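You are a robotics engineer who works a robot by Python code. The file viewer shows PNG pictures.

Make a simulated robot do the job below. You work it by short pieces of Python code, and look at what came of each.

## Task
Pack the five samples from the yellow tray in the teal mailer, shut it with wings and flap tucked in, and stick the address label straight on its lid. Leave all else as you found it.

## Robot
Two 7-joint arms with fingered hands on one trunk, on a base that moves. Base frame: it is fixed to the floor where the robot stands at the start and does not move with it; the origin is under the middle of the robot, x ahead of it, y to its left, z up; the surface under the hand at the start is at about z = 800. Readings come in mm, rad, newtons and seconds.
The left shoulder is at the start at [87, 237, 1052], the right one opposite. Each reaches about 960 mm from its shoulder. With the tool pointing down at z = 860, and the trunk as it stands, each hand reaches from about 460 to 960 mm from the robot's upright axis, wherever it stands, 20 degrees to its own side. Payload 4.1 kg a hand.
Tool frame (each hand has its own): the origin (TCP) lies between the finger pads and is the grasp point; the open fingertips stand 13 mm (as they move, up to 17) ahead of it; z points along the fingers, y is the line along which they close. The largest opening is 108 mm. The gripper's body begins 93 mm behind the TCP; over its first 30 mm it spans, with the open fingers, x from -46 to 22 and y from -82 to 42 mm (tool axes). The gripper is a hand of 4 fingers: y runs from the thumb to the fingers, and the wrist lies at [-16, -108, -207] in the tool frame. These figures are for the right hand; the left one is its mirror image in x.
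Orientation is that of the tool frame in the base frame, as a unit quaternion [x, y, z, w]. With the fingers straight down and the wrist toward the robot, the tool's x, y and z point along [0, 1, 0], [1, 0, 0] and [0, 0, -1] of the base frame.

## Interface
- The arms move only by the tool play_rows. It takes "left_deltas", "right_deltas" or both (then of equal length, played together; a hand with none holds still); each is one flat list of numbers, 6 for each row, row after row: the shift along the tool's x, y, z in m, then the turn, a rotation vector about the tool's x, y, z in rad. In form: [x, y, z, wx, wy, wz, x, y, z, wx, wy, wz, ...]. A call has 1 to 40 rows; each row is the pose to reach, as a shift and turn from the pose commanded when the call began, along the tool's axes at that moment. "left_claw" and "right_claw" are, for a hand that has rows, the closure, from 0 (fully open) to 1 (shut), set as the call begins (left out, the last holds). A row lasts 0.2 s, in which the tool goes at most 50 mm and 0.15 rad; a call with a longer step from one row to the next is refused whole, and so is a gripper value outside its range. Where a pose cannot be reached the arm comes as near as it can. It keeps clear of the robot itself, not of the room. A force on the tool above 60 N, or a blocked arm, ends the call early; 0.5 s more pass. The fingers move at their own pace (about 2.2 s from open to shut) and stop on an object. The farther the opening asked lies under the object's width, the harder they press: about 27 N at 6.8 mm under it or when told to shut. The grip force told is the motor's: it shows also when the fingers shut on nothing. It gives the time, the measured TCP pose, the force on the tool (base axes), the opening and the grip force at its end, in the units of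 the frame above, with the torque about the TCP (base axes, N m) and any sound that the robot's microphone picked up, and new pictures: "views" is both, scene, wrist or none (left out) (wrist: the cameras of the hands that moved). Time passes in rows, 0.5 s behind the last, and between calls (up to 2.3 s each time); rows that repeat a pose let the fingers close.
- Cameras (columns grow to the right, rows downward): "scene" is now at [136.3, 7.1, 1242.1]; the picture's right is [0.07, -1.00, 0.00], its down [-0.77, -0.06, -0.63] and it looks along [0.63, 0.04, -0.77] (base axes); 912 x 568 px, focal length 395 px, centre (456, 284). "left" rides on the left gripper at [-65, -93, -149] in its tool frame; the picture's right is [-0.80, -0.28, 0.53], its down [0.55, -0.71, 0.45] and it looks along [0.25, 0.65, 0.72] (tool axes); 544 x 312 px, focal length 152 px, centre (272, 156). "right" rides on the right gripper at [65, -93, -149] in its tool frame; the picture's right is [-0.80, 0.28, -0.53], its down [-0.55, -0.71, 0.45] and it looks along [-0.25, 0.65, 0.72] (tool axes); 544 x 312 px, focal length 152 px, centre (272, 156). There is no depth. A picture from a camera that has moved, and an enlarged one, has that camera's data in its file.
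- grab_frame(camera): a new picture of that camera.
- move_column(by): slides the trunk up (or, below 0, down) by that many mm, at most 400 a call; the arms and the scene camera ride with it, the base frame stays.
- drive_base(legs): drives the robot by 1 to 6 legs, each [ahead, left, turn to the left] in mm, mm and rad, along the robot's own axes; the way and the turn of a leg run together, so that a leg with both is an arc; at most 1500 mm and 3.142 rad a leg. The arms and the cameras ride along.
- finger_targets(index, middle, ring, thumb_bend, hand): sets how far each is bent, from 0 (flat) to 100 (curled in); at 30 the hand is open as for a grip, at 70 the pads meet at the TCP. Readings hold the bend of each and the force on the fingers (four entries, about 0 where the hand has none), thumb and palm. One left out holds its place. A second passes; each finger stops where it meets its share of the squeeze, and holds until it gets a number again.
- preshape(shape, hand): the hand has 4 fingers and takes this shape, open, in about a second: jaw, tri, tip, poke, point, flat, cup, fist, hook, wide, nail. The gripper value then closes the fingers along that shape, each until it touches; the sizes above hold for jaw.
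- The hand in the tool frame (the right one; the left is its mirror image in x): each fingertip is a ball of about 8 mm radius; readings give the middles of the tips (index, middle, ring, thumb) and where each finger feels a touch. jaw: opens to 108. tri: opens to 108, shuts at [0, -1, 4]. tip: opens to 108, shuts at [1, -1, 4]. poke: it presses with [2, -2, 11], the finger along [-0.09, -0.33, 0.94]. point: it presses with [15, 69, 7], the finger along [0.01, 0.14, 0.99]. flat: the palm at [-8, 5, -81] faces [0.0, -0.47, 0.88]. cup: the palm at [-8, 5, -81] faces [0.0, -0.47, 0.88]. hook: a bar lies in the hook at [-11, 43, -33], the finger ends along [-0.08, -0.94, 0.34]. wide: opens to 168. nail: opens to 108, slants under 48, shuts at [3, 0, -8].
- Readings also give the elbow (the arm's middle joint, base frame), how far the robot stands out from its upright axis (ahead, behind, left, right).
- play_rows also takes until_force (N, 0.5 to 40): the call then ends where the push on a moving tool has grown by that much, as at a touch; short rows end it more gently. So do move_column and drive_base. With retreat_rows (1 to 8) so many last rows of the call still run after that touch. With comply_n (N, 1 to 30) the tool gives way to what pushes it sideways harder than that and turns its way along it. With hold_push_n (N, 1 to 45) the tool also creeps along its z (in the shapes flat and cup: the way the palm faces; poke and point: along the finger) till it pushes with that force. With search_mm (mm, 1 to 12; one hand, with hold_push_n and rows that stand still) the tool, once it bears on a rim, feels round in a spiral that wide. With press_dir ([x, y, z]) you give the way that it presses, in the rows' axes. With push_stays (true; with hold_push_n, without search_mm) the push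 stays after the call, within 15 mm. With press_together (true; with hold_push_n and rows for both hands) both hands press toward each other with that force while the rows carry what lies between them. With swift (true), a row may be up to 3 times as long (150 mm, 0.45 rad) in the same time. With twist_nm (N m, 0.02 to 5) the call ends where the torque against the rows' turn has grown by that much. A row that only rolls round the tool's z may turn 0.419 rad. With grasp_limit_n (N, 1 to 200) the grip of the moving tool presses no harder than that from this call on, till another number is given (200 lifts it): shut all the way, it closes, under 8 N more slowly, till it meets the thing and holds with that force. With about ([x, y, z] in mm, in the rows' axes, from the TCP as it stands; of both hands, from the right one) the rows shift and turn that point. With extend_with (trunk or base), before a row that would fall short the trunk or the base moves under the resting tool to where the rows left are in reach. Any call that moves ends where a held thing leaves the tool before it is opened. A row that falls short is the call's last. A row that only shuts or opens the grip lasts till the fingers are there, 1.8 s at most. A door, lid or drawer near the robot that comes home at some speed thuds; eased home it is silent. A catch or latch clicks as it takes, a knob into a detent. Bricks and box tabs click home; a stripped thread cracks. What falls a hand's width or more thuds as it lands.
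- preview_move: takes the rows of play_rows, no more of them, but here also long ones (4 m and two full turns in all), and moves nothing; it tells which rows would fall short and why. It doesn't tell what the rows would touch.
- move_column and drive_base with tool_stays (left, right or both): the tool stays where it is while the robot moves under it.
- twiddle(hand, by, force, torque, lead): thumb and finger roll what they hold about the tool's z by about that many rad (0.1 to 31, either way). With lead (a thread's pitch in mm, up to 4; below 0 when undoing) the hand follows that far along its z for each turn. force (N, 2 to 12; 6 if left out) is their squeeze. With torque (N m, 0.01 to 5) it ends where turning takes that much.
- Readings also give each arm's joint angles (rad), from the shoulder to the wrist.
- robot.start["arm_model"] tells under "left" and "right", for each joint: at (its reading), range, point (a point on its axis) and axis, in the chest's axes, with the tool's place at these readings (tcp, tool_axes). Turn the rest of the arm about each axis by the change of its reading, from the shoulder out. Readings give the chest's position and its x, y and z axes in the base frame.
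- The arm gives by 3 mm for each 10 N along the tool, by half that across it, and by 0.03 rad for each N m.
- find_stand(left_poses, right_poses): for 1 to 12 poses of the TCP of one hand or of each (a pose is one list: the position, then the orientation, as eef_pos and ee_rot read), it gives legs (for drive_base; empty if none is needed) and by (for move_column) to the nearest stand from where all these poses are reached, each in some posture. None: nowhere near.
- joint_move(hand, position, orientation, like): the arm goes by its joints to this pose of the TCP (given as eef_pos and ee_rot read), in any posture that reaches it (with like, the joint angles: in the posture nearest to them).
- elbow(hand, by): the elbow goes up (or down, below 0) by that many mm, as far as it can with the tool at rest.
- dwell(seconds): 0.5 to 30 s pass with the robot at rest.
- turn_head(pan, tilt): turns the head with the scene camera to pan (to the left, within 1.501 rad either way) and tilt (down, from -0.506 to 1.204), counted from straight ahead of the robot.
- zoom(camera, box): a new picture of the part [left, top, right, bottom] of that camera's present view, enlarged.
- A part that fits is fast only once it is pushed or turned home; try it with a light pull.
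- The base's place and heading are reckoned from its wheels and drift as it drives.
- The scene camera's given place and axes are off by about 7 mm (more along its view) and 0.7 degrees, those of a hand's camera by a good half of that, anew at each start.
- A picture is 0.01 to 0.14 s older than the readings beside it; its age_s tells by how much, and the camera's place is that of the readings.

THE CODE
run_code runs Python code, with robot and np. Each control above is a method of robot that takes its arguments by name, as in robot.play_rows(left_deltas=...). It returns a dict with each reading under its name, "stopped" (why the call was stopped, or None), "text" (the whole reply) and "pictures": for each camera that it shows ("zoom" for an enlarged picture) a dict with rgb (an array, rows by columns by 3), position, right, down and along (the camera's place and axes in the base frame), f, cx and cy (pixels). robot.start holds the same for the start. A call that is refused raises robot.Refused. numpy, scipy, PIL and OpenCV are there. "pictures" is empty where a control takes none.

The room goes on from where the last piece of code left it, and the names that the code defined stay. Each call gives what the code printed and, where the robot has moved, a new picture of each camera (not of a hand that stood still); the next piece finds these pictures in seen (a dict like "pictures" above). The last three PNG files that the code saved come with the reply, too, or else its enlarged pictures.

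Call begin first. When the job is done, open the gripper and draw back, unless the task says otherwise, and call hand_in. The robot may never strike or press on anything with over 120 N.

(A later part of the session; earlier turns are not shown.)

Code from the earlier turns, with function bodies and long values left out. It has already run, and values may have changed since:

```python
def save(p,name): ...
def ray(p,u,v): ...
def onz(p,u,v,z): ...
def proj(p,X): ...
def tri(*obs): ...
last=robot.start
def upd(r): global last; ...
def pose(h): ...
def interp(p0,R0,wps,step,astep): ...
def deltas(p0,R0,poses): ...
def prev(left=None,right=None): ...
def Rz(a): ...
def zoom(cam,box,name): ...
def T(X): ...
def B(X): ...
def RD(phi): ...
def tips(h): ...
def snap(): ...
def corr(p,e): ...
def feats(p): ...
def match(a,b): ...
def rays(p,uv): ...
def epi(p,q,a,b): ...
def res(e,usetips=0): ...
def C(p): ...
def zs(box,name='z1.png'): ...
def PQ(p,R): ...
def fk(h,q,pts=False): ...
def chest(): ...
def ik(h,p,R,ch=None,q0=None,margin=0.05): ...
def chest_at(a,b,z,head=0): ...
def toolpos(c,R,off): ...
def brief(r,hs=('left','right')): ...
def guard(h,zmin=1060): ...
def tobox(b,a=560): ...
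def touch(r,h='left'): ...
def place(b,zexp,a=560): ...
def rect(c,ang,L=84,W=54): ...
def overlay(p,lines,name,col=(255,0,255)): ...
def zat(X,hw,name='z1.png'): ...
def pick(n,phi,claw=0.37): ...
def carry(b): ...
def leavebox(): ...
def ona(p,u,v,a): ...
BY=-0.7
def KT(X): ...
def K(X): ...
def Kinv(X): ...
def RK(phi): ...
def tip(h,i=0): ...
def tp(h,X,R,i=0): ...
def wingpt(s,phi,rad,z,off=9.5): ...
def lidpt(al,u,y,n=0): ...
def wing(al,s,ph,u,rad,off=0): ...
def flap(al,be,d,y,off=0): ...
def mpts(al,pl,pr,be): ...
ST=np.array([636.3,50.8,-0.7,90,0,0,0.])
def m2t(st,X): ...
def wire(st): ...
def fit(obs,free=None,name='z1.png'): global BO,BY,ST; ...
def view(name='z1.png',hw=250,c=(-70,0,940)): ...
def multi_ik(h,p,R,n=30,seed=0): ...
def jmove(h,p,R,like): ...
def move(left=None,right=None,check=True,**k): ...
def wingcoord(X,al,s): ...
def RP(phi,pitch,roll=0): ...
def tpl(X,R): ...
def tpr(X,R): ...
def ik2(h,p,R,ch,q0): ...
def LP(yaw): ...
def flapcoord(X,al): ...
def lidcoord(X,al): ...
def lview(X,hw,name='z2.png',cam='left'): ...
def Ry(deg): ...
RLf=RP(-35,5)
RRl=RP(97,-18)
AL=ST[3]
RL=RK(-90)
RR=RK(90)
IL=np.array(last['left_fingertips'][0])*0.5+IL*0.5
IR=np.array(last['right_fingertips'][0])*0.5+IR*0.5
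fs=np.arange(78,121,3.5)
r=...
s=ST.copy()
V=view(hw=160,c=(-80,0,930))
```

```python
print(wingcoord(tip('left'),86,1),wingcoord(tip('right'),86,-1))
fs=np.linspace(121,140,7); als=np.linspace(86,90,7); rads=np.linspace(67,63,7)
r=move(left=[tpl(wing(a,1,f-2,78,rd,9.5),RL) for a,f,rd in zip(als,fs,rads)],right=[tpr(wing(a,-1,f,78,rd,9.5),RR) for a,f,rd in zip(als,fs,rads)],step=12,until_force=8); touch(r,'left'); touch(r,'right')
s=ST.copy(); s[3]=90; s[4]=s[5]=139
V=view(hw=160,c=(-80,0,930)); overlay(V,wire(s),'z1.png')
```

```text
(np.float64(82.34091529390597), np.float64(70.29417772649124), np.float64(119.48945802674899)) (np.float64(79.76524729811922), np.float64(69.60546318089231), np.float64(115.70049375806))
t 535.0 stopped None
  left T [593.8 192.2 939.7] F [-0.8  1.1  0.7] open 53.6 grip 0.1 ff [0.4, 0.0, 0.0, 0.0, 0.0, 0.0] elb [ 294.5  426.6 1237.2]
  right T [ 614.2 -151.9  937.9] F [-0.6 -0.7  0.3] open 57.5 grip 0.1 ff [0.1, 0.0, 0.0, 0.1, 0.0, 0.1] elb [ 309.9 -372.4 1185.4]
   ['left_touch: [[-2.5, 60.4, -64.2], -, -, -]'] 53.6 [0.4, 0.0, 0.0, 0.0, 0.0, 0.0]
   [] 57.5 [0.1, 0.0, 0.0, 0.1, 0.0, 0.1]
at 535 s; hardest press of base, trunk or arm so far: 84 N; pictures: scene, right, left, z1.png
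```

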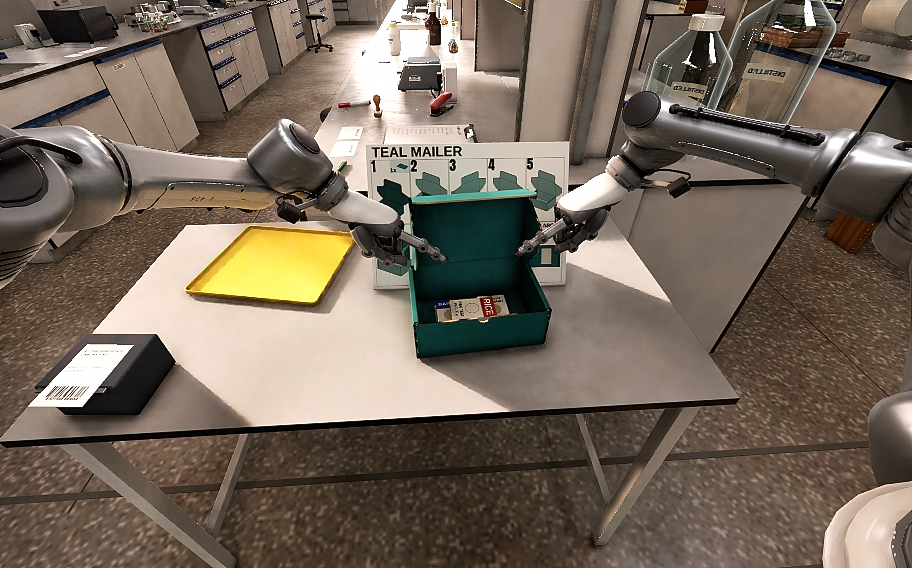

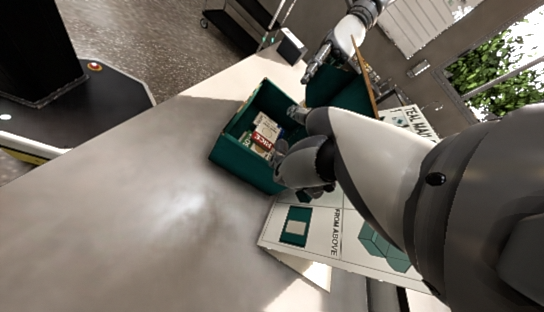

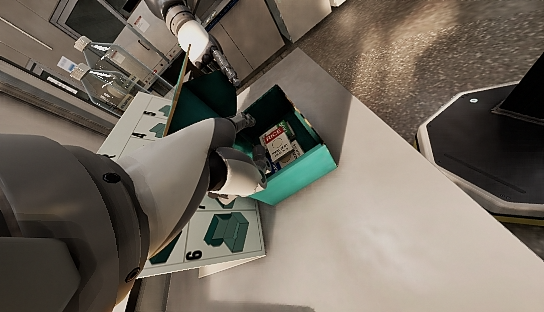

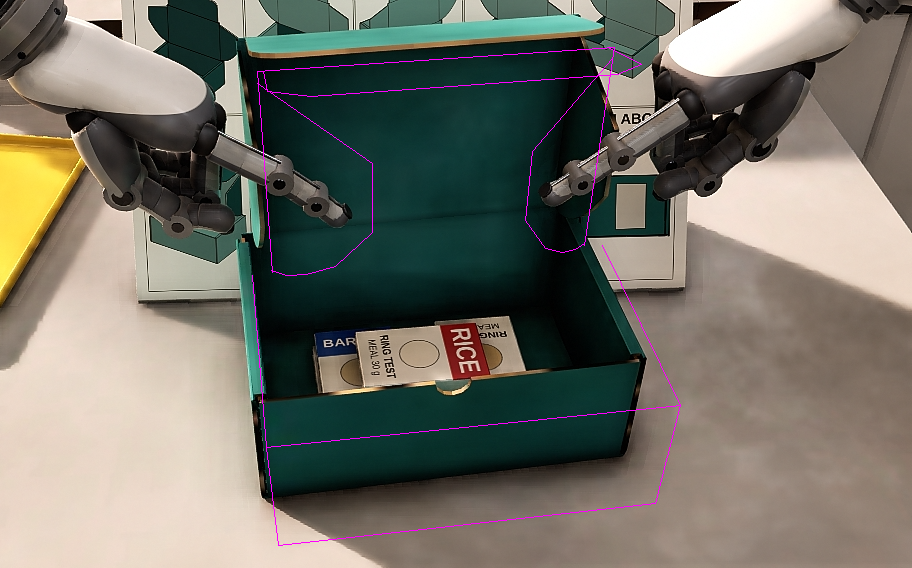

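```python
tl,tr=tip('left'),tip('right')
r=move(left=[tpl(tl+[-22,0,0],RL),tpl(tl+[-40,130,15],RL)],right=[tpr(tr+[-22,0,0],RR),tpr(tr+[-40,-130,15],RR)],step=15)
r=move(left=[tpl((-120,230,1030),RK(-45))],step=25); guard('left',1100)
r=upd(robot.preshape(shape='jaw',hand='left'))
V=view(hw=160,c=(-50,0,930))
```

```text
t 537.9 stopped None
  left T [546.9 320.7 950.7] F [ 0.2 -0.2 -0.2] open 53.6 grip 0.1 ff [0.1, 0.1, 0.1, 0.0, 0.0, 0.0] elb [ 250.2  530.4 1274.7]
  right T [ 581.6 -281.1  953.8] F [ 0.2 -0.3 -0.3] open 56.8 grip 0.2 ff [0.0, 0.0, 0.1, 0.0, 0.1, 0.0] elb [ 260.8 -415.  1206.7]
t 540.0 stopped None
  left T [ 437.6  322.7 1002.5] F [ 0.5 -0.6  0.1] open 53.6 grip 0.1 ff [0.0, 0.0, 0.0, 0.2, 0.0, 0.1] elb [ 140.2  558.8 1413.5]
at 541 s; hardest press of base, trunk or arm so far: 84 N; pictures: scene, right, left, z1.png
```

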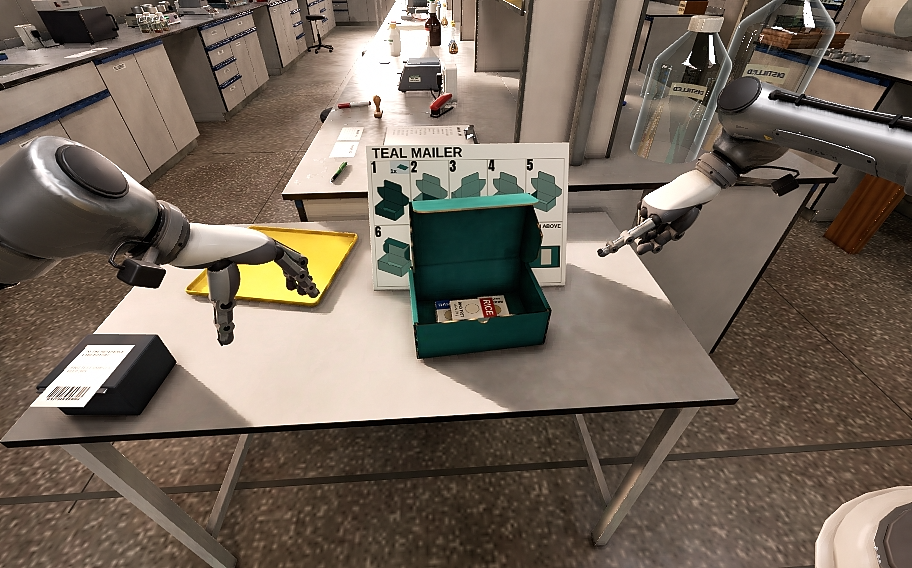

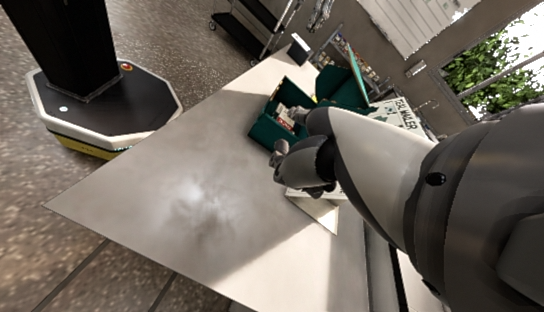

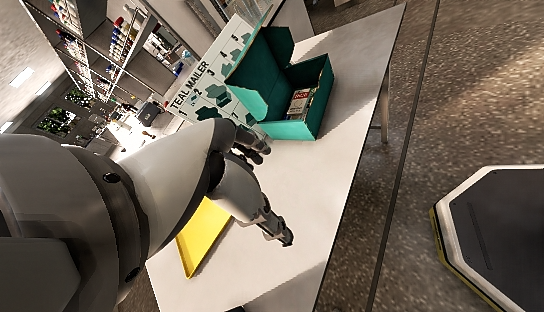

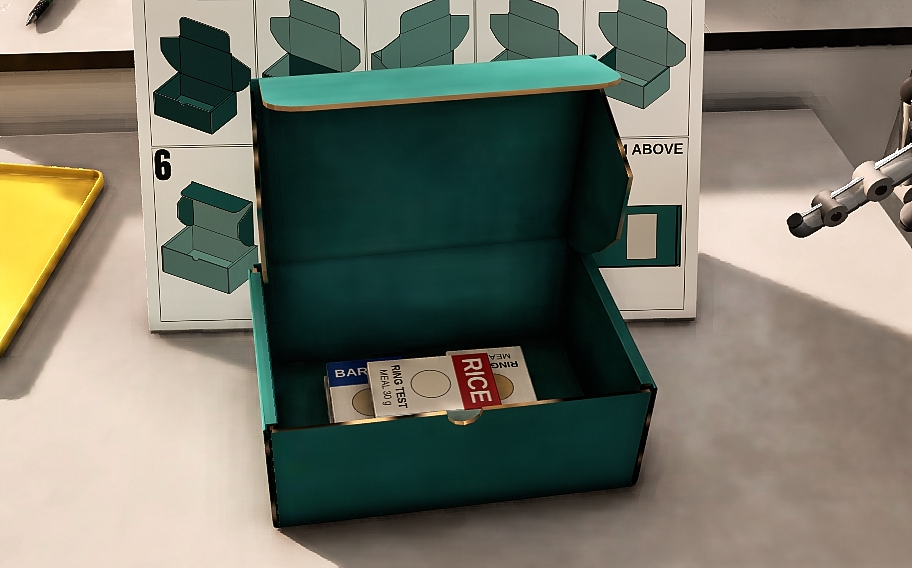

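```python
ST[3]=86
fit([(V,dict(bFL=(275,527),bFR=(636,485),tFL=(263,428),tFR=(657,387),lidL=(251,80),lidR=(593,55),wRtip=(631,178),wRlow=(617,237),wLtip=(257,205),wLlow=(262,266),fL=(297,108),fR=(596,83)))],name=None)
print('card',T(onz(V,150,331,800)),T(onz(V,696,318,800)))
RH=RK(-4)
def pinch(h,y,R):
    r=move(**{h:[(K((-153,y,915)),R)]},step=12); guard(h)
    r=move(**{h:[(K((-153,y,868)),R)]},step=5,until_force=3); assert not r['stopped']
    r=move(**{h:[(None,None)]},hold=6,grasp_limit_n=20,**{h+'_claw':1.0}); touch(r,h)
r=move(left=[(K((-185,150,990)),RK(-20)),(K((-175,35,970)),RH),(K((-153,35,945)),RH)],step=25,left_claw=0.68); guard('left')
pinch('left',35,RH)
p0,R=pose('left'); dy=-3-BY
tgt=B(m2t([625,42,-3],(-153,35,0))); tgt[2]=p0[2]
r=move(left=[(tgt,Rz(np.radians(dy))*R)],step=6,astep=0.02)
r=move(left=[(None,None)],hold=8,hold_push_n=7,push_stays=True); touch(r,'left')
ST[:3]=[625,42,-3]; BO=np.array([625,42,0]); BY=-3
V=view(hw=160,c=(-50,0,930)); overlay(V,wire(ST),'z1.png')
```

```text
state a,b,yaw,lid,wL,wR,flap [679.7  32.4   3.9  86.8  87.1  87.5  71.1] res [-0.8 -0.3 -0.8 -0.4 -0.8  0.7 -0.8  0.2 -0.1 -0.7  0.7 -0.4 -0.5 -2.   0.4  0.8 -0.1  0.1  0.2  2.3  2.7 -0.9 -0.4  0.7]
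card [716.  234.8 800. ] [ 697.3 -188.5  800. ]
t 545.3 stopped None
  left T [525.3  57.6 943.2] F [-0.3 -0.   0.5] open 35.0 grip 0.0 ff [0.0, 0.1, 0.0, 0.0, 0.0, 0.1] elb [ 284.1  347.  1316.1]
t 546.4 stopped None
  left T [524.9  54.2 916.3] F [-0.5 -0.2 -0.8] open 35.0 grip 0.0 ff [0.0, 0.1, 0.0, 0.1, 0.1, 0.1] elb [ 288.6  347.4 1292.6]
t 548.7 stopped None
  left T [524.6  58.9 867.5] F [ 0.3 -0.3 -0.2] open 35.0 grip 0.0 ff [0.0, 0.0, 0.0, 0.1, 0.1, 0.1] elb [ 297.4  346.  1257.4]
t 551.8 stopped None
  left T [523.6  59.6 868.1] F [-0.5 -0.4 -0.3] open 1.9 grip 20.0 ff [9.0, 3.9, 3.7, 0.1, 16.7, 0.0] elb [ 299.6  349.2 1258.2]
   ['left_touch: [[-6.2, -0.6, 3.6], [10.5, -2.2, 2.4], [27.0, -2.8, 1.3], [-1.3, -4.0, 1.7]]'] 1.9 [9.0, 3.9, 3.7, 0.1, 16.7, 0.0]
t 554.3 stopped None
  left T [474.5  83.  868.4] F [ 1.  -0.1  0.4] open 1.4 grip 19.8 ff [11.8, 3.1, 3.1, 0.0, 17.7, 0.0] elb [ 293.2  388.6 1268.2]
t 556.6 stopped None
  left T [474.9  81.8 867.5] F [-2.4 -0.4  6.6] open 1.5 grip 20.3 ff [12.4, 3.2, 2.9, 0.0, 19.7, 0.0] elb [ 298.1  390.1 1268.9]
   ['left_touch: [[-10.3, -1.5, 2.6], [9.4, -2.6, 3.1], [27.0, -4.2, -0.7], [0.3, -5.0, 2.2]]'] 1.5 [12.4, 3.2, 2.9, 0.0, 19.7, 0.0]
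at 557 s; hardest press of base, trunk or arm so far: 84 N; pictures: scene, left, z1.png
```

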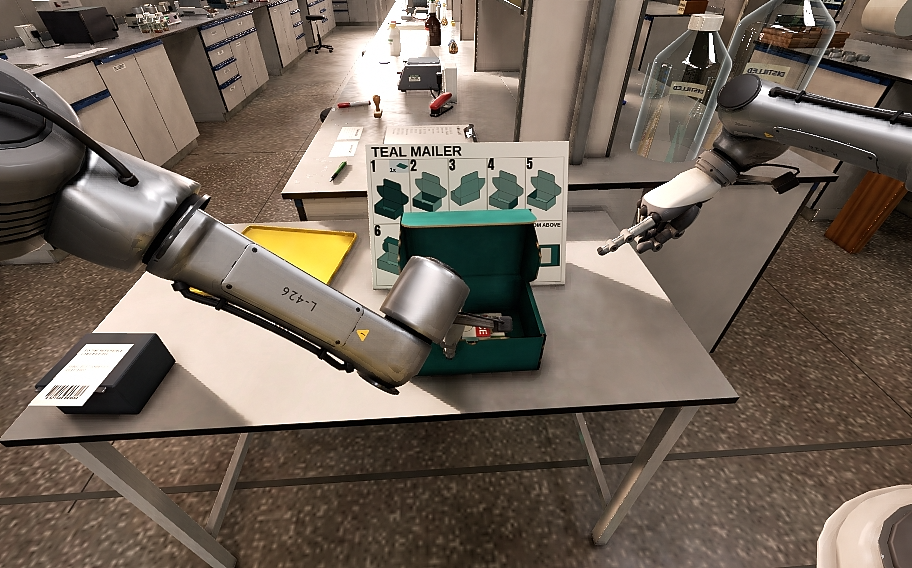

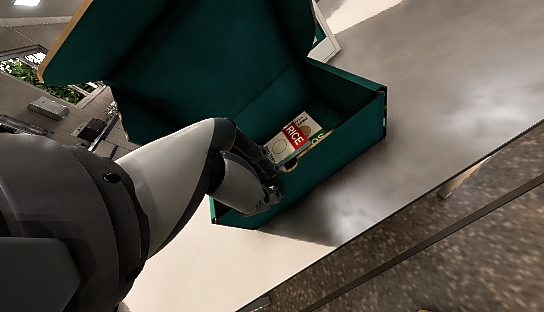

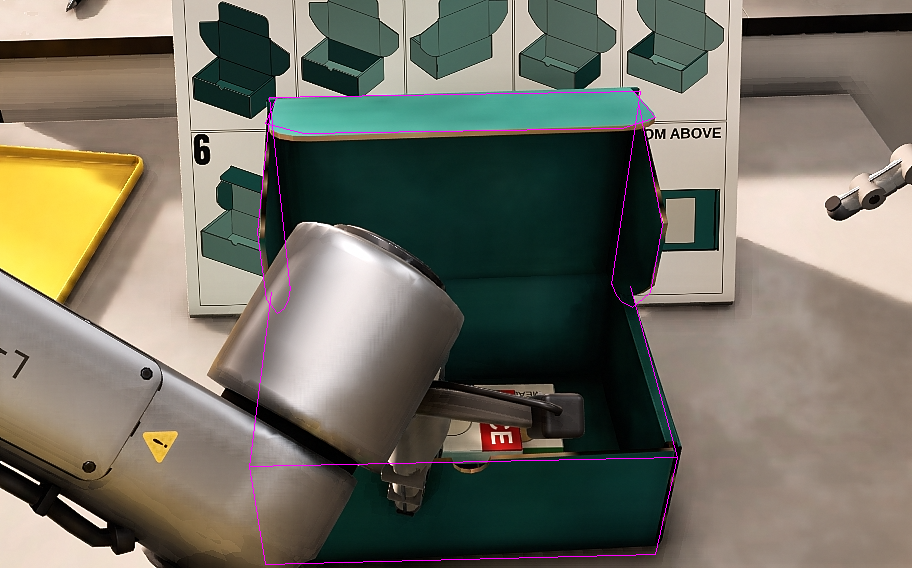

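```python
RR=RK(90)
r=move(right=[tpr(wing(87,-1,86,84,57,22),RR)],step=15); print(tip('right'))
w=[tpr(wing(al,-1,f,82,57,9.5),RR) for al,f in ((87,86),(88,105),(90,120),(93,132),(96,143))]
r=move(right=w,step=4,until_force=8); touch(r,'right'); print(wingcoord(tip('right'),96,-1))
s=ST.copy(); s[3]=96; s[5]=140
V=view(hw=130,c=(-50,-40,950)); overlay(V,wire(s),'z1.png')
```

```text
t 558.3 stopped None
  right T [ 566.4 -195.8  940.9] F [-0.1 -0.1  0.2] open 56.9 grip 0.1 ff [0.0, 0.0, 0.1, 0.0, 0.0, 0.0] elb [ 257.3 -417.2 1213.1]
[ -58.8 -133.8  969.5]
t 563.2 stopped None
  right T [ 593.9 -128.3  947.9] F [-0.7 -2.2 -0.2] open 55.8 grip 0.6 ff [1.7, 0.1, 0.0, 0.1, 0.0, 0.0] elb [ 295.4 -388.2 1195.3]
   ['right_touch: [[5.5, 113.6, -29.1], -, -, -]'] 55.8 [1.7, 0.1, 0.0, 0.1, 0.0, 0.0]
(np.float64(85.29188160805869), np.float64(56.622714094805545), np.float64(144.21661257798112))
at 564 s; hardest press of base, trunk or arm so far: 84 N; pictures: scene, right, z1.png
```

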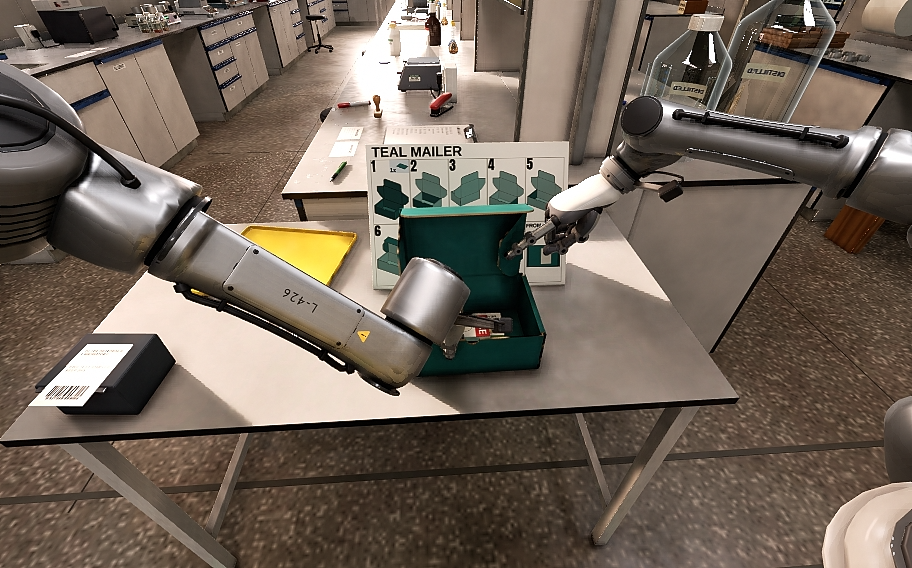

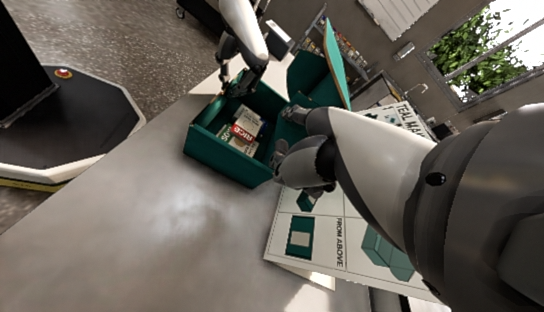

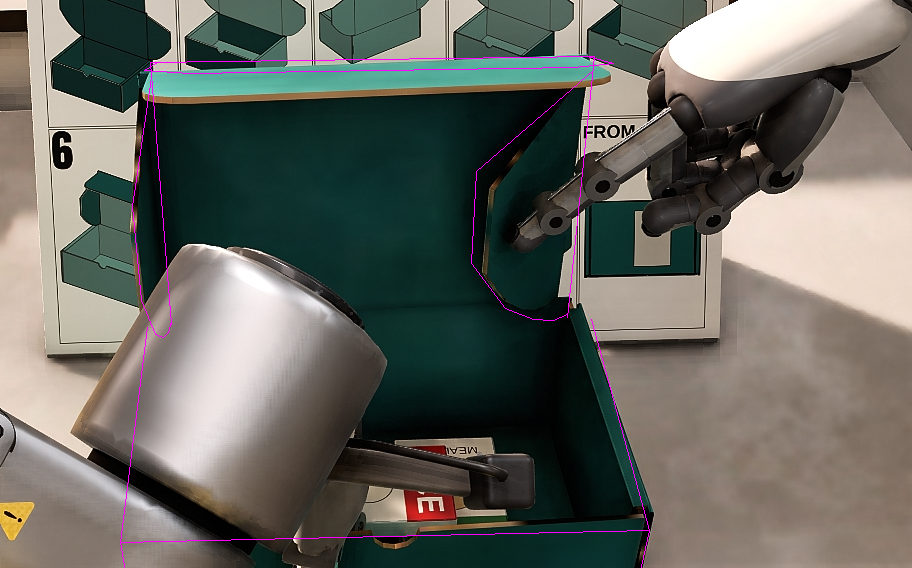

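```python
ST[3]=91; ST[5]=133
fit([(V,dict(tFR=(653,511),tBR=(583,305),nL=(374,537),nR=(417,535),lidL=(146,73),lidR=(586,57),wRtip=(489,186),wRlow=(482,271),wLtip=(131,229),fL=(185,102),fR=(575,86)))],name=None)
u,rd,f=wingcoord(tip('right'),ST[3],-1); print(u,rd,f); al=ST[3]; df=141-ST[5]
r=move(right=[tpr(wing(al+1,-1,f+df,u,rd-2,9.5),RR)],step=2,until_force=8); touch(r,'right')
s=ST.copy(); s[3]=al+1; s[5]=141
V=view(hw=130,c=(-50,-40,950)); overlay(V,wire(s),'z2.png')
r=move(right=[tpr(wing(al,-1,ff,u,rd-2,9.5),RR) for ff in (125,105,85,65)],step=7); touch(r,'right')
r=upd(robot.dwell(seconds=2))
V=view(hw=130,c=(-50,-40,950))
```

```text
state a,b,yaw,lid,wL,wR,flap [626.6  45.6   0.1  92.8  86.8 134.1  72.9] res [ 0.9  2.4 -0.6  2.1 -0.7 -2.   1.2 -2.4 -2.6  0.6  0.3 -0.4 -0.3 -0.4  0.   1.  -0.  -0.4  1.7  0.  -0.2 -0.2]
87.1755151119755 55.67362099184017 142.7666828437563
t 565.4 stopped None
  right T [ 604.2 -125.3  950.5] F [-2.  -0.8  0.8] open 54.4 grip 1.2 ff [2.1, 0.0, 0.1, 0.0, 0.0, 0.1] elb [ 303.4 -380.4 1198.8]
   ['right_touch: [[5.7, 113.9, -26.2], -, -, -]'] 54.4 [2.1, 0.0, 0.1, 0.0, 0.0, 0.1]
t 568.7 stopped None
  right T [ 594.9 -199.1  947.7] F [-0.4 -1.1  0.5] open 55.9 grip 0.0 ff [0.1, 0.1, 0.0, 0.0, 0.0, 0.0] elb [ 277.5 -400.6 1202.7]
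   [] 55.9 [0.1, 0.1, 0.0, 0.0, 0.0, 0.0]
at 571 s; hardest press of base, trunk or arm so far: 84 N; pictures: scene, right, z2.png, z1.png
```

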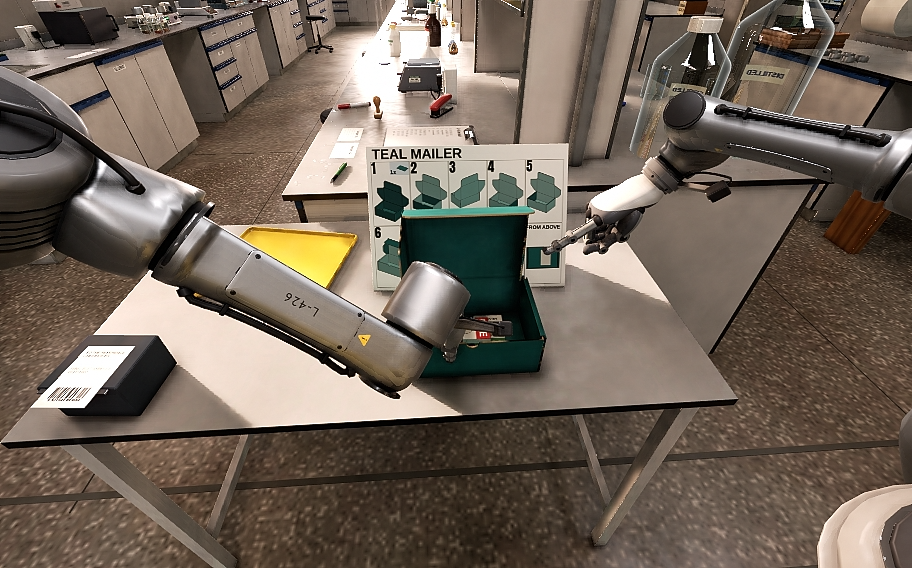

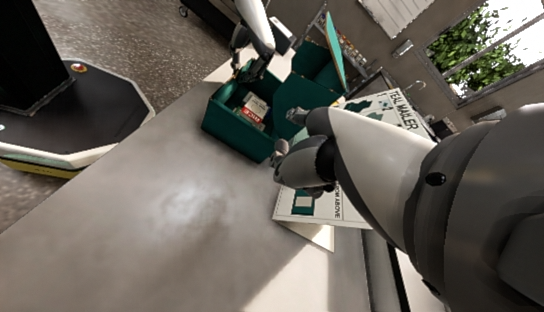

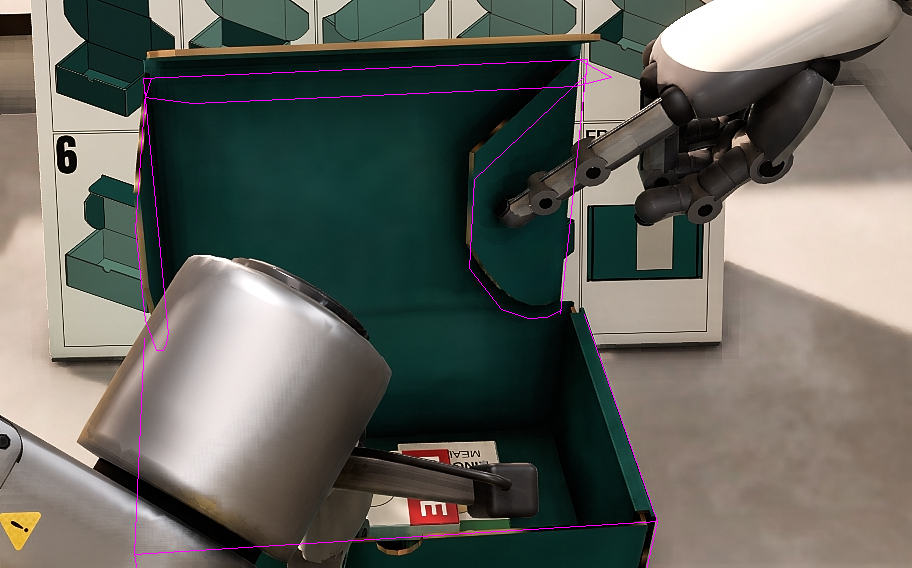

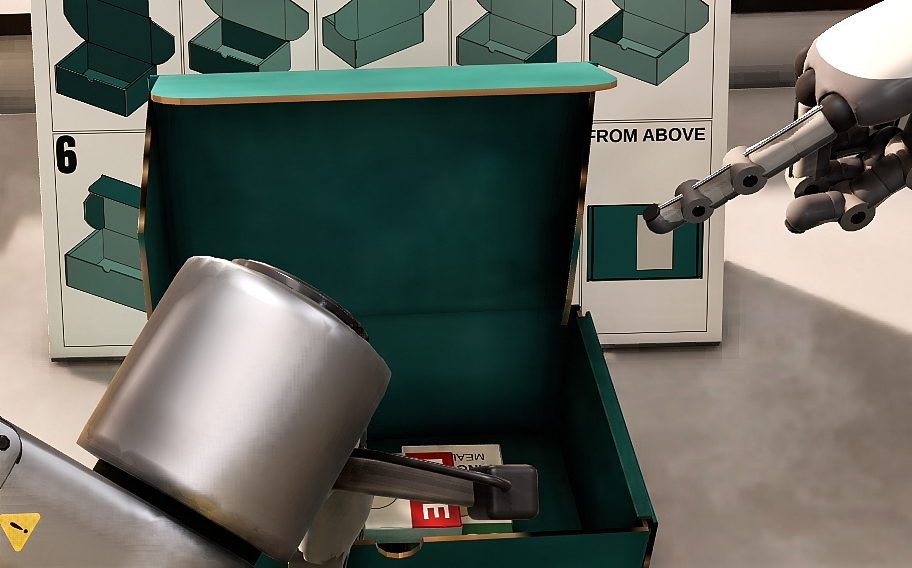

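```python
ST[5]=100
fit([(V,dict(tFR=(658,523),tBR=(589,312),nL=(376,544),nR=(421,543),lidL=(151,77),lidR=(592,63),wRtip=(577,230),wRlow=(569,293),wLtip=(141,233),fL=(190,102),fR=(585,90)))],name='z1.png')
```

```text
state a,b,yaw,lid,wL,wR,flap [625.1  43.7  -0.7  92.4  88.2 104.8  70. ] res [ 0.   1.6 -0.2  2.4 -0.5 -2.1  0.6 -2.7 -1.4  1.8  1.1  1.2  0.5 -5.9 -0.4  4.3  0.   1.2  1.9  0.3 -1.7 -0.4]
at 571 s; hardest press of base, trunk or arm so far: 84 N; pictures: z1.png
```

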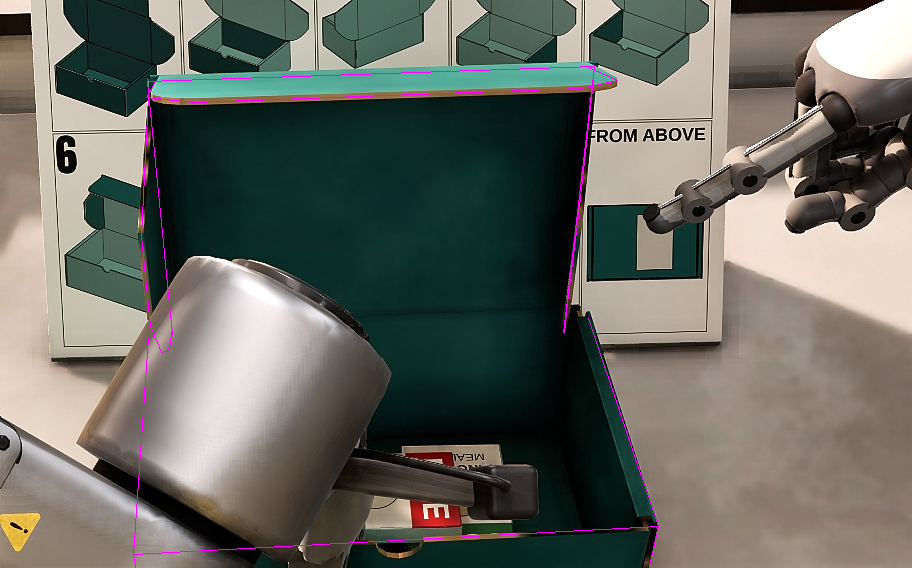

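```python
r=move(right=[tpr((-90,-230,1010),RK(70))],step=25)
r=move(left=[(None,None)],hold=5,hold_push_n=1)
p0,R=pose('left')
r=move(left=[(p0,R)],hold=5,left_claw=0.68)
r=move(left=[(p0+[0,0,75],R)],step=12)
r=move(left=[(K((-185,60,960)),R),(K((-185,200,990)),RK(-35)),(K((-100,330,970)),RK(-85))],step=25); guard('left',1100)
r=upd(robot.preshape(shape='point',hand='left')); r=upd(robot.finger_targets(index=0,hand='left'))
r=upd(robot.preshape(shape='jaw',hand='right'))
r=upd(robot.dwell(seconds=3)); print(r['left_fingertips'])
V=view(hw=160,c=(-60,0,930))
RH=RK(5)
prev(right=[(K((-175,-190,990)),RK(40)),(K((-175,-35,970)),RH),(K((-153,-35,945)),RH),(K((-153,-35,868)),RH)])
```

```text
t 572.5 stopped None
  right T [ 505.3 -289.6  981.9] F [0.3 0.  0. ] open 55.9 grip 0.1 ff [0.0, 0.0, 0.0, 0.0, 0.0, 0.0] elb [ 149.8 -449.9 1276.4]
t 574.2 stopped None
  left T [473.9  83.5 865.5] F [-0.1 -0.6  0.5] open 2.4 grip 20.0 ff [12.4, 1.7, 2.2, 0.0, 17.1, 0.0] elb [ 293.4  391.  1265. ]
t 576.8 stopped None
  left T [474.1  83.6 865.2] F [-0.4  0.7 -0.4] open 33.8 grip 0.1 ff [0.0, 0.0, 0.1, 0.0, 0.0, 0.1] elb [ 293.4  391.  1265. ]
t 578.6 stopped None
  left T [473.7  84.  941.6] F [-0.1 -0.1  0.3] open 33.8 grip 0.0 ff [0.0, 0.0, 0.0, 0.0, 0.0, 0.0] elb [ 275.7  396.2 1324.4]
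t 582.2 stopped None
  left T [530.9 373.2 966.4] F [-0.4 -0.3 -0.1] open 33.8 grip 0.0 ff [0.0, 0.0, 0.1, 0.1, 0.0, 0.0] elb [ 229.4  534.8 1316.2]
[[-12.8, 104.1, -27.0], [11.2, -8.2, -59.5], [27.0, -10.0, -68.2], [-11.1, 35.4, -29.9]]
right hand would fall short: row 4 (row 4: joint 1, 2 at its end (1 is at the shoulder); short by 44.0 mm and 0.0 rad; another posture of the arm reaches the last pose; with extend_with the robot looks for a place from which the rows are in reach)
right fingertips at the last pose, as now bent (base frame): [[511.0, -160.0, 864.0], [505.0, -178.0, 864.0], [501.0, -194.0, 868.0], [388.0, -142.0, 866.0]]
at 589 s; hardest press of base, trunk or arm so far: 84 N; pictures: scene, right, left, z1.png
```

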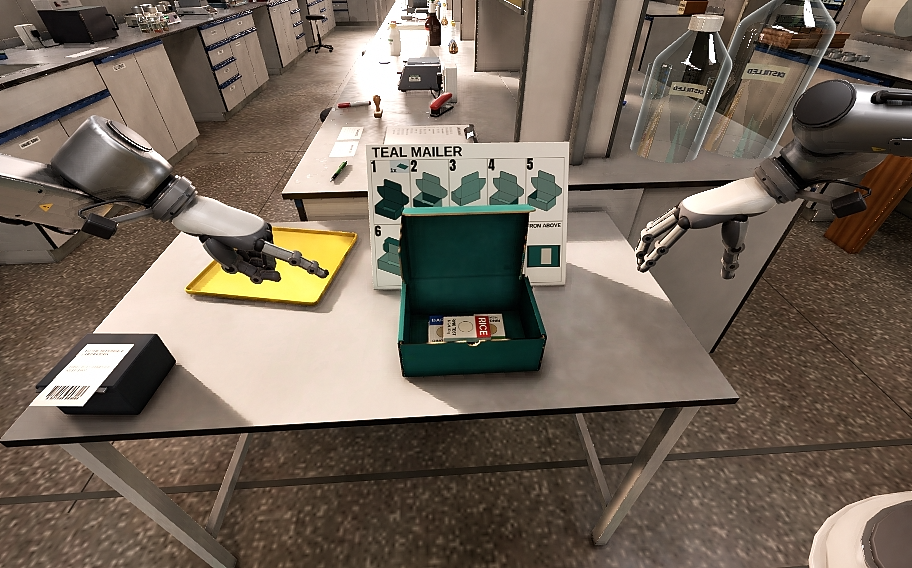

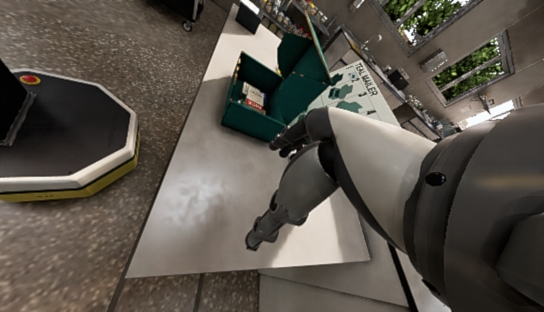

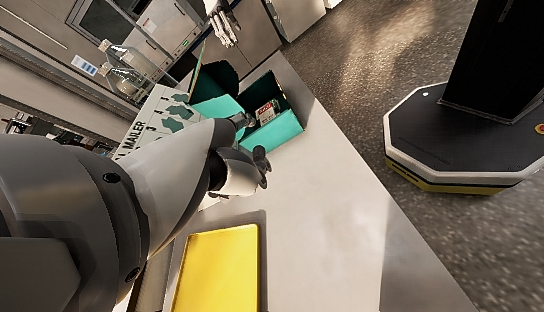

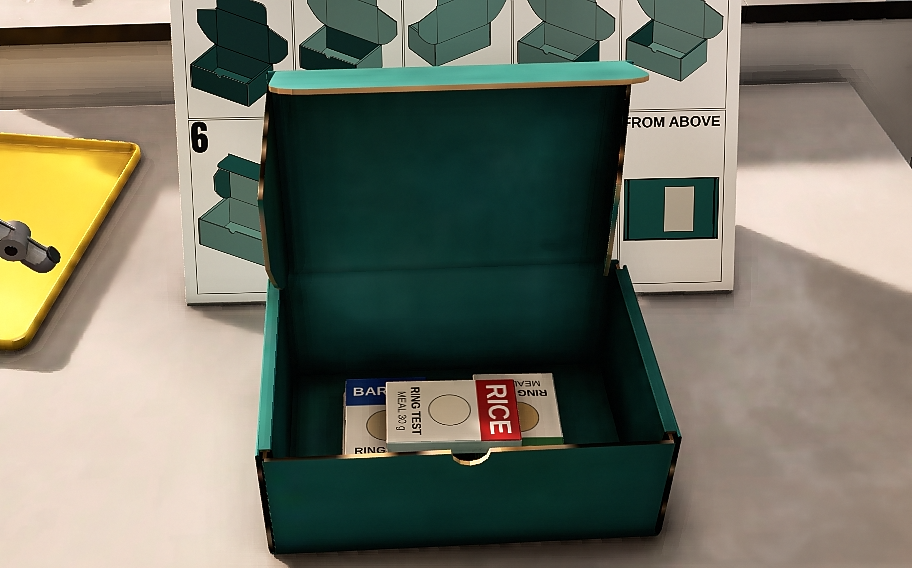

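```python
r=upd(robot.preshape(shape='point',hand='right')); r=upd(robot.finger_targets(index=0,hand='right'))
fit([(V,dict(bFL=(272,554),bFR=(660,534),tFL=(256,457),tFR=(682,437),lidL=(268,73),lidR=(627,61),wRtip=(616,200),wRlow=(609,258),wLtip=(260,198),wLlow=(267,262),fL=(303,92),fR=(617,82)))],name=None)
r=move(left=[tpl((-150,190,975),RK(-75)),tpl((-205,110,940),RP(-45,5)),tpl((-205,30,900),RP(-35,5))],step=20); guard('left',1080)
RLf=RP(-35,5); RRl=RP(97,-18)
IL=np.array(last['left_fingertips'][0]); 
r=move(left=[tpl((-172,0,866),RLf)],step=10); guard('left',1080); print(tip('left'))
print(last['right_fingertips']); IR=np.array(last['right_fingertips'][0])
r=move(right=[tpr((-50,-185,1020),RP(85,-12)),tpr((28,-160,1000),RP(92,-18)),tpr((28,-100,990),RRl)],step=20); guard('right',1100)
r=move(right=[tpr(lidpt(ST[3],92,-5,24),RRl)],step=12,until_force=3); print(tip('right')); assert not r['stopped']
V=view(hw=160,c=(-60,0,930)); overlay(V,wire(ST),'z1.png')
```

```text
state a,b,yaw,lid,wL,wR,flap [629.1  42.9  -1.3  91.5  87.7 104.4  69.6] res [-1.4 -0.6 -1.2  0.3 -1.3 -1.  -1.2 -0.1 -0.2  0.5  2.4  1.3  0.8 -6.8 -0.1 -0.2 -0.2  1.2  0.2  5.1  0.8 -0.2  1.1  0.2]
t 596.1 stopped None
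  left T [347.4 148.1 865.2] F [-0.3 -0.  -0.8] open 54.0 grip 0.1 ff [0.1, 0.0, 0.0, 0.0, 0.0, 0.1] elb [ 263.   508.7 1267.1]
t 597.8 stopped None
  left T [384.3 119.2 830.5] F [-0.4  0.6  0.1] open 54.1 grip 0.2 ff [0.4, 0.0, 0.0, 0.0, 0.1, 0.1] elb [ 282.1  482.2 1226. ]
[-170.7    2.7  867.5]
[[12.6, 103.8, -25.2], [-10.2, -8.2, -56.0], [-26.2, -11.0, -68.1], [11.2, 34.8, -29.0]]
t 601.0 stopped None
  right T [ 679.9 -162.7  997. ] F [ 0.5 -0.5  0.2] open 54.7 grip 0.1 ff [0.0, 0.0, 0.0, 0.0, 0.0, 0.0] elb [ 371.5 -299.4 1202.2]
t 605.6 stopped None
  right T [676.9 -67.6 987.1] F [ 0.7 -0.5 -0.1] open 54.7 grip 0.0 ff [0.1, 0.0, 0.0, 0.0, 0.0, 0.0] elb [ 386.1 -265.4 1196.6]
[ 24.9  -5.1 979.5]
at 606 s; hardest press of base, trunk or arm so far: 84 N; pictures: scene, right, left, z1.png
```

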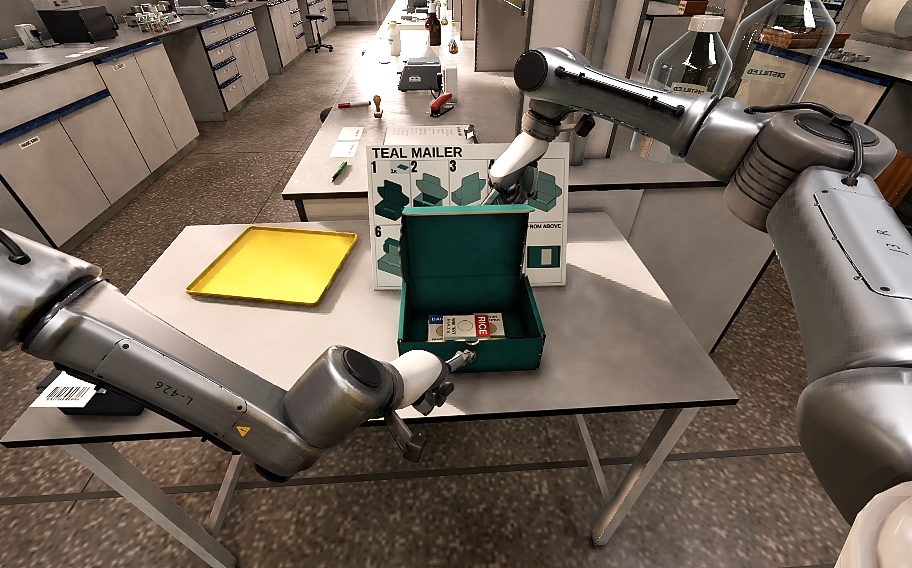

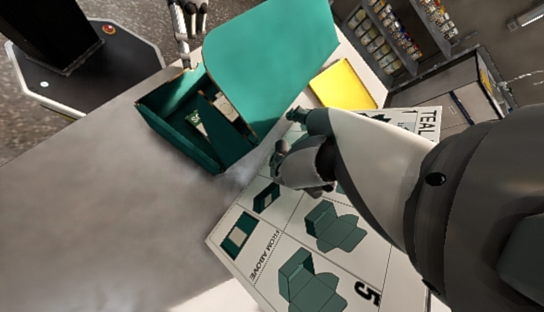

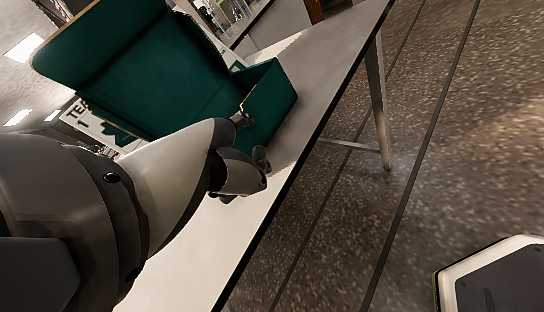

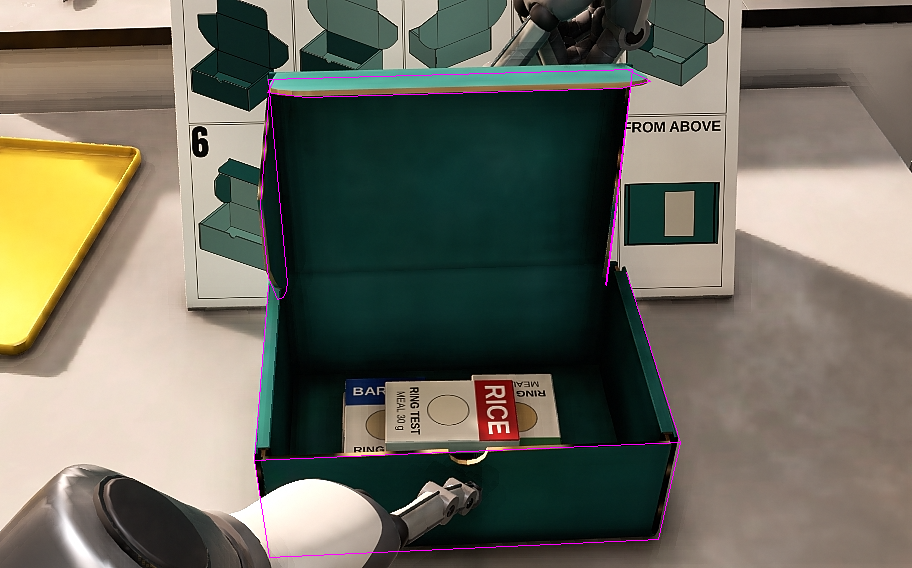

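```python
DX=np.array([-4,0,0])
for al in (88,78,70,64,58,52,46):
    r=move(right=[tpr(lidpt(al,92,-3,8.5)+DX,RRl)],step=4,until_force=6,quiet=True)
    print(al,r['stopped'],r['right_finger forces'][0],r['left_finger forces'][0],T(r['right_wrist_force']),tip('right'))
    if r['stopped'] or r['right_finger forces'][0]>4.8: break
s=ST.copy(); s[0]-=4; s[3]=al
V=view(hw=130,c=(-80,0,920)); overlay(V,wire(s),'z1.png')
```

```text
88 None 0.9 0.3 [-0.3  0.5  0.9] [  1.   -0.3 983.2]
78 None 1.2 0.5 [ 1.8 -0.1 -0.5] [-17.7  -2.9 979.8]
70 None 1.7 1.2 [1.  2.3 1.1] [-21.4  -2.2 979.3]
64 None 2.3 1.3 [1.3 2.  2.2] [-34.2  -6.5 971.1]
58 None 2.6 2.7 [3.5 0.4 0.9] [-48.6  -5.5 972.4]
52 None 2.1 2.5 [ 1.6 -1.   0.6] [-54.1  -0.4 968.2]
46 None 1.8 0.5 [ 1.4 -1.7  1.3] [-57.8   1.  963.5]
at 616 s; hardest press of base, trunk or arm so far: 84 N; pictures: scene, right, left, z1.png
```

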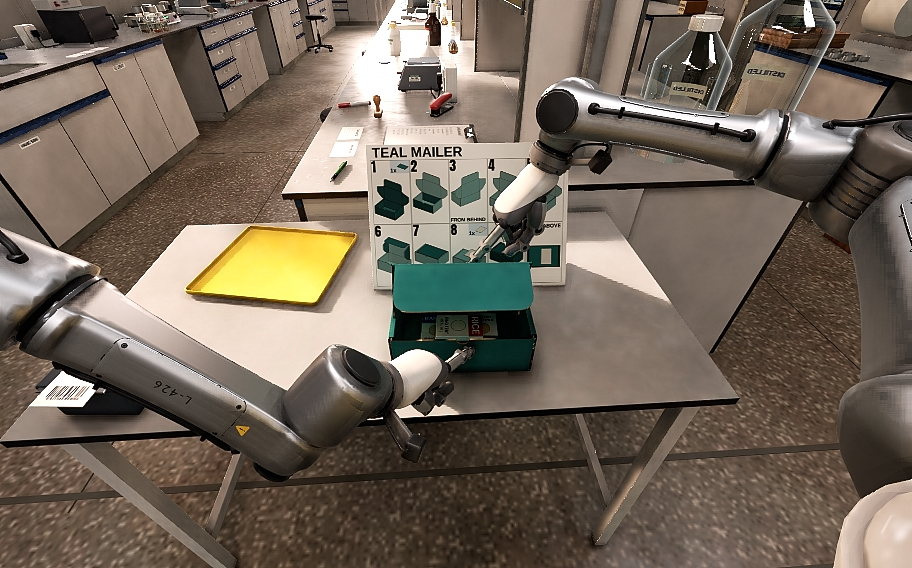

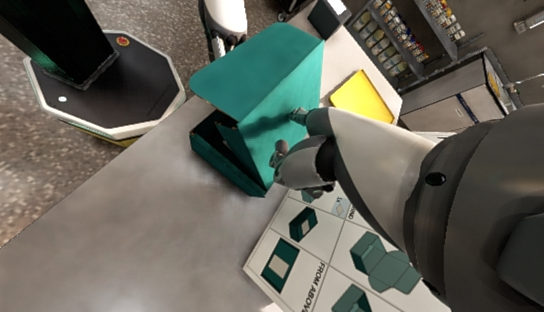

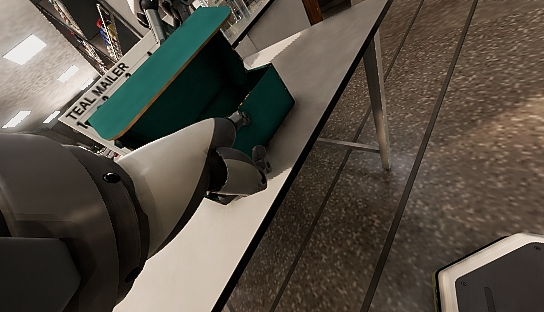

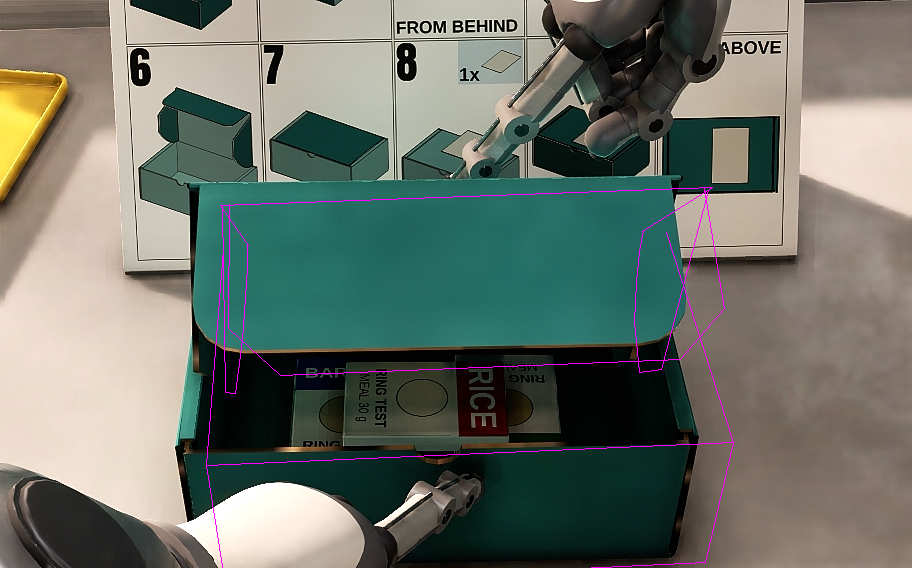

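```python
ST[3]=49
VL=lview((-100,0,920),130)
fit([(V,dict(bFR=(672,556),tFL=(176,447),tFR=(698,436),nL=(414,450),nR=(460,449),lidL=(187,184),lidR=(682,176),fL=(241,351),fR=(636,345)))],name='z1.png')
overlay(VL,wire(ST),'z2.png')
print(lidcoord(tip('right'),ST[3]),tip('left'))
```

```text
state a,b,yaw,lid,wL,wR,flap [631.   54.1  -3.   47.8  87.7 104.4  71.6] res [ 0.6  1.8 -1.1  1.7  0.1  1.6 -0.4 -2.7  0.3 -2.7  0.6 -0.2 -1.4 -0.4  0.1  0.6  1.2 -0.2]
[ 95.7 -12.    7. ] [-166.8  -12.6  871.8]
at 616 s; hardest press of base, trunk or arm so far: 84 N; pictures: z1.png, z2.png
```

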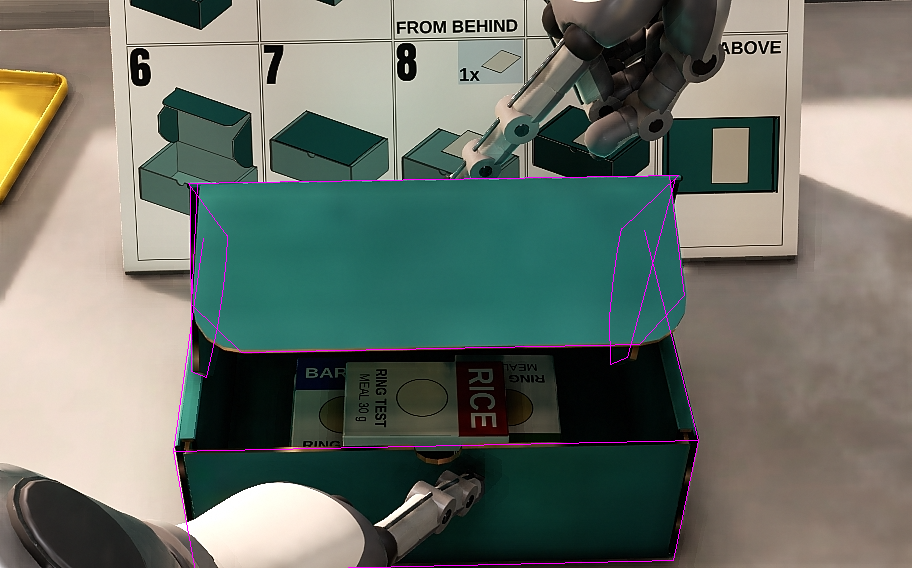

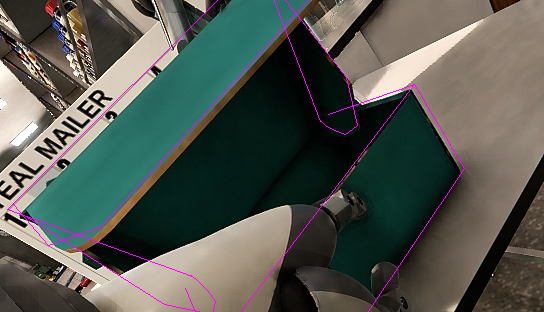

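```python
U=96; Y0=-10; NR=7.0
r=move(right=[tpr(lidpt(al,U,Y0,NR),RRl) for al in (43,39)],step=3,until_force=6); touch(r,'right'); touch(r,'left')
RLp=RP(-32,-5)
r=move(left=[tpl((-213,Y0,878),RLf),tpl((-213,Y0,975),RLp)],step=12); guard('left',1080)
r=move(left=[tpl(flap(39,72,50,Y0,20),RLp)],step=8); print(tip('left')); touch(r,'right')
s=ST.copy(); s[3]=39
V=view(hw=130,c=(-80,0,910)); overlay(V,wire(s),'z1.png')
```

```text
t 618.2 stopped None
  right T [583.3 -55.6 962.1] F [2.  0.1 1.9] open 55.7 grip 1.4 ff [2.6, 0.1, 0.1, 0.0, 0.1, 0.1] elb [ 348.2 -332.5 1196.9]
   ['right_touch: [[22.3, 110.3, -25.9], -, -, -]'] 55.7 [2.6, 0.1, 0.1, 0.0, 0.1, 0.1]
   ['left_touch: [[-10.2, 113.2, -24.5], -, -, -]'] 54.2 [1.0, 0.1, 0.0, 0.0, 0.0, 0.0]
t 621.6 stopped None
  left T [337.2 126.4 959.4] F [ 0.3 -0.2 -0.3] open 54.2 grip 0.1 ff [0.0, 0.0, 0.1, 0.0, 0.0, 0.0] elb [ 217.6  436.  1407.2]
t 623.8 stopped None
  left T [382.2 122.6 953.7] F [-0.4  0.2 -0.9] open 53.7 grip 0.4 ff [0.2, 0.0, 0.0, 0.0, 0.0, 0.0] elb [ 225.3  422.4 1405.6]
[-170.2  -10.7  970.7]
   [] 59.2 [0.3, 0.0, 0.1, 0.0, 0.0, 0.1]
at 624 s; hardest press of base, trunk or arm so far: 84 N; pictures: scene, right, left, z1.png
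```

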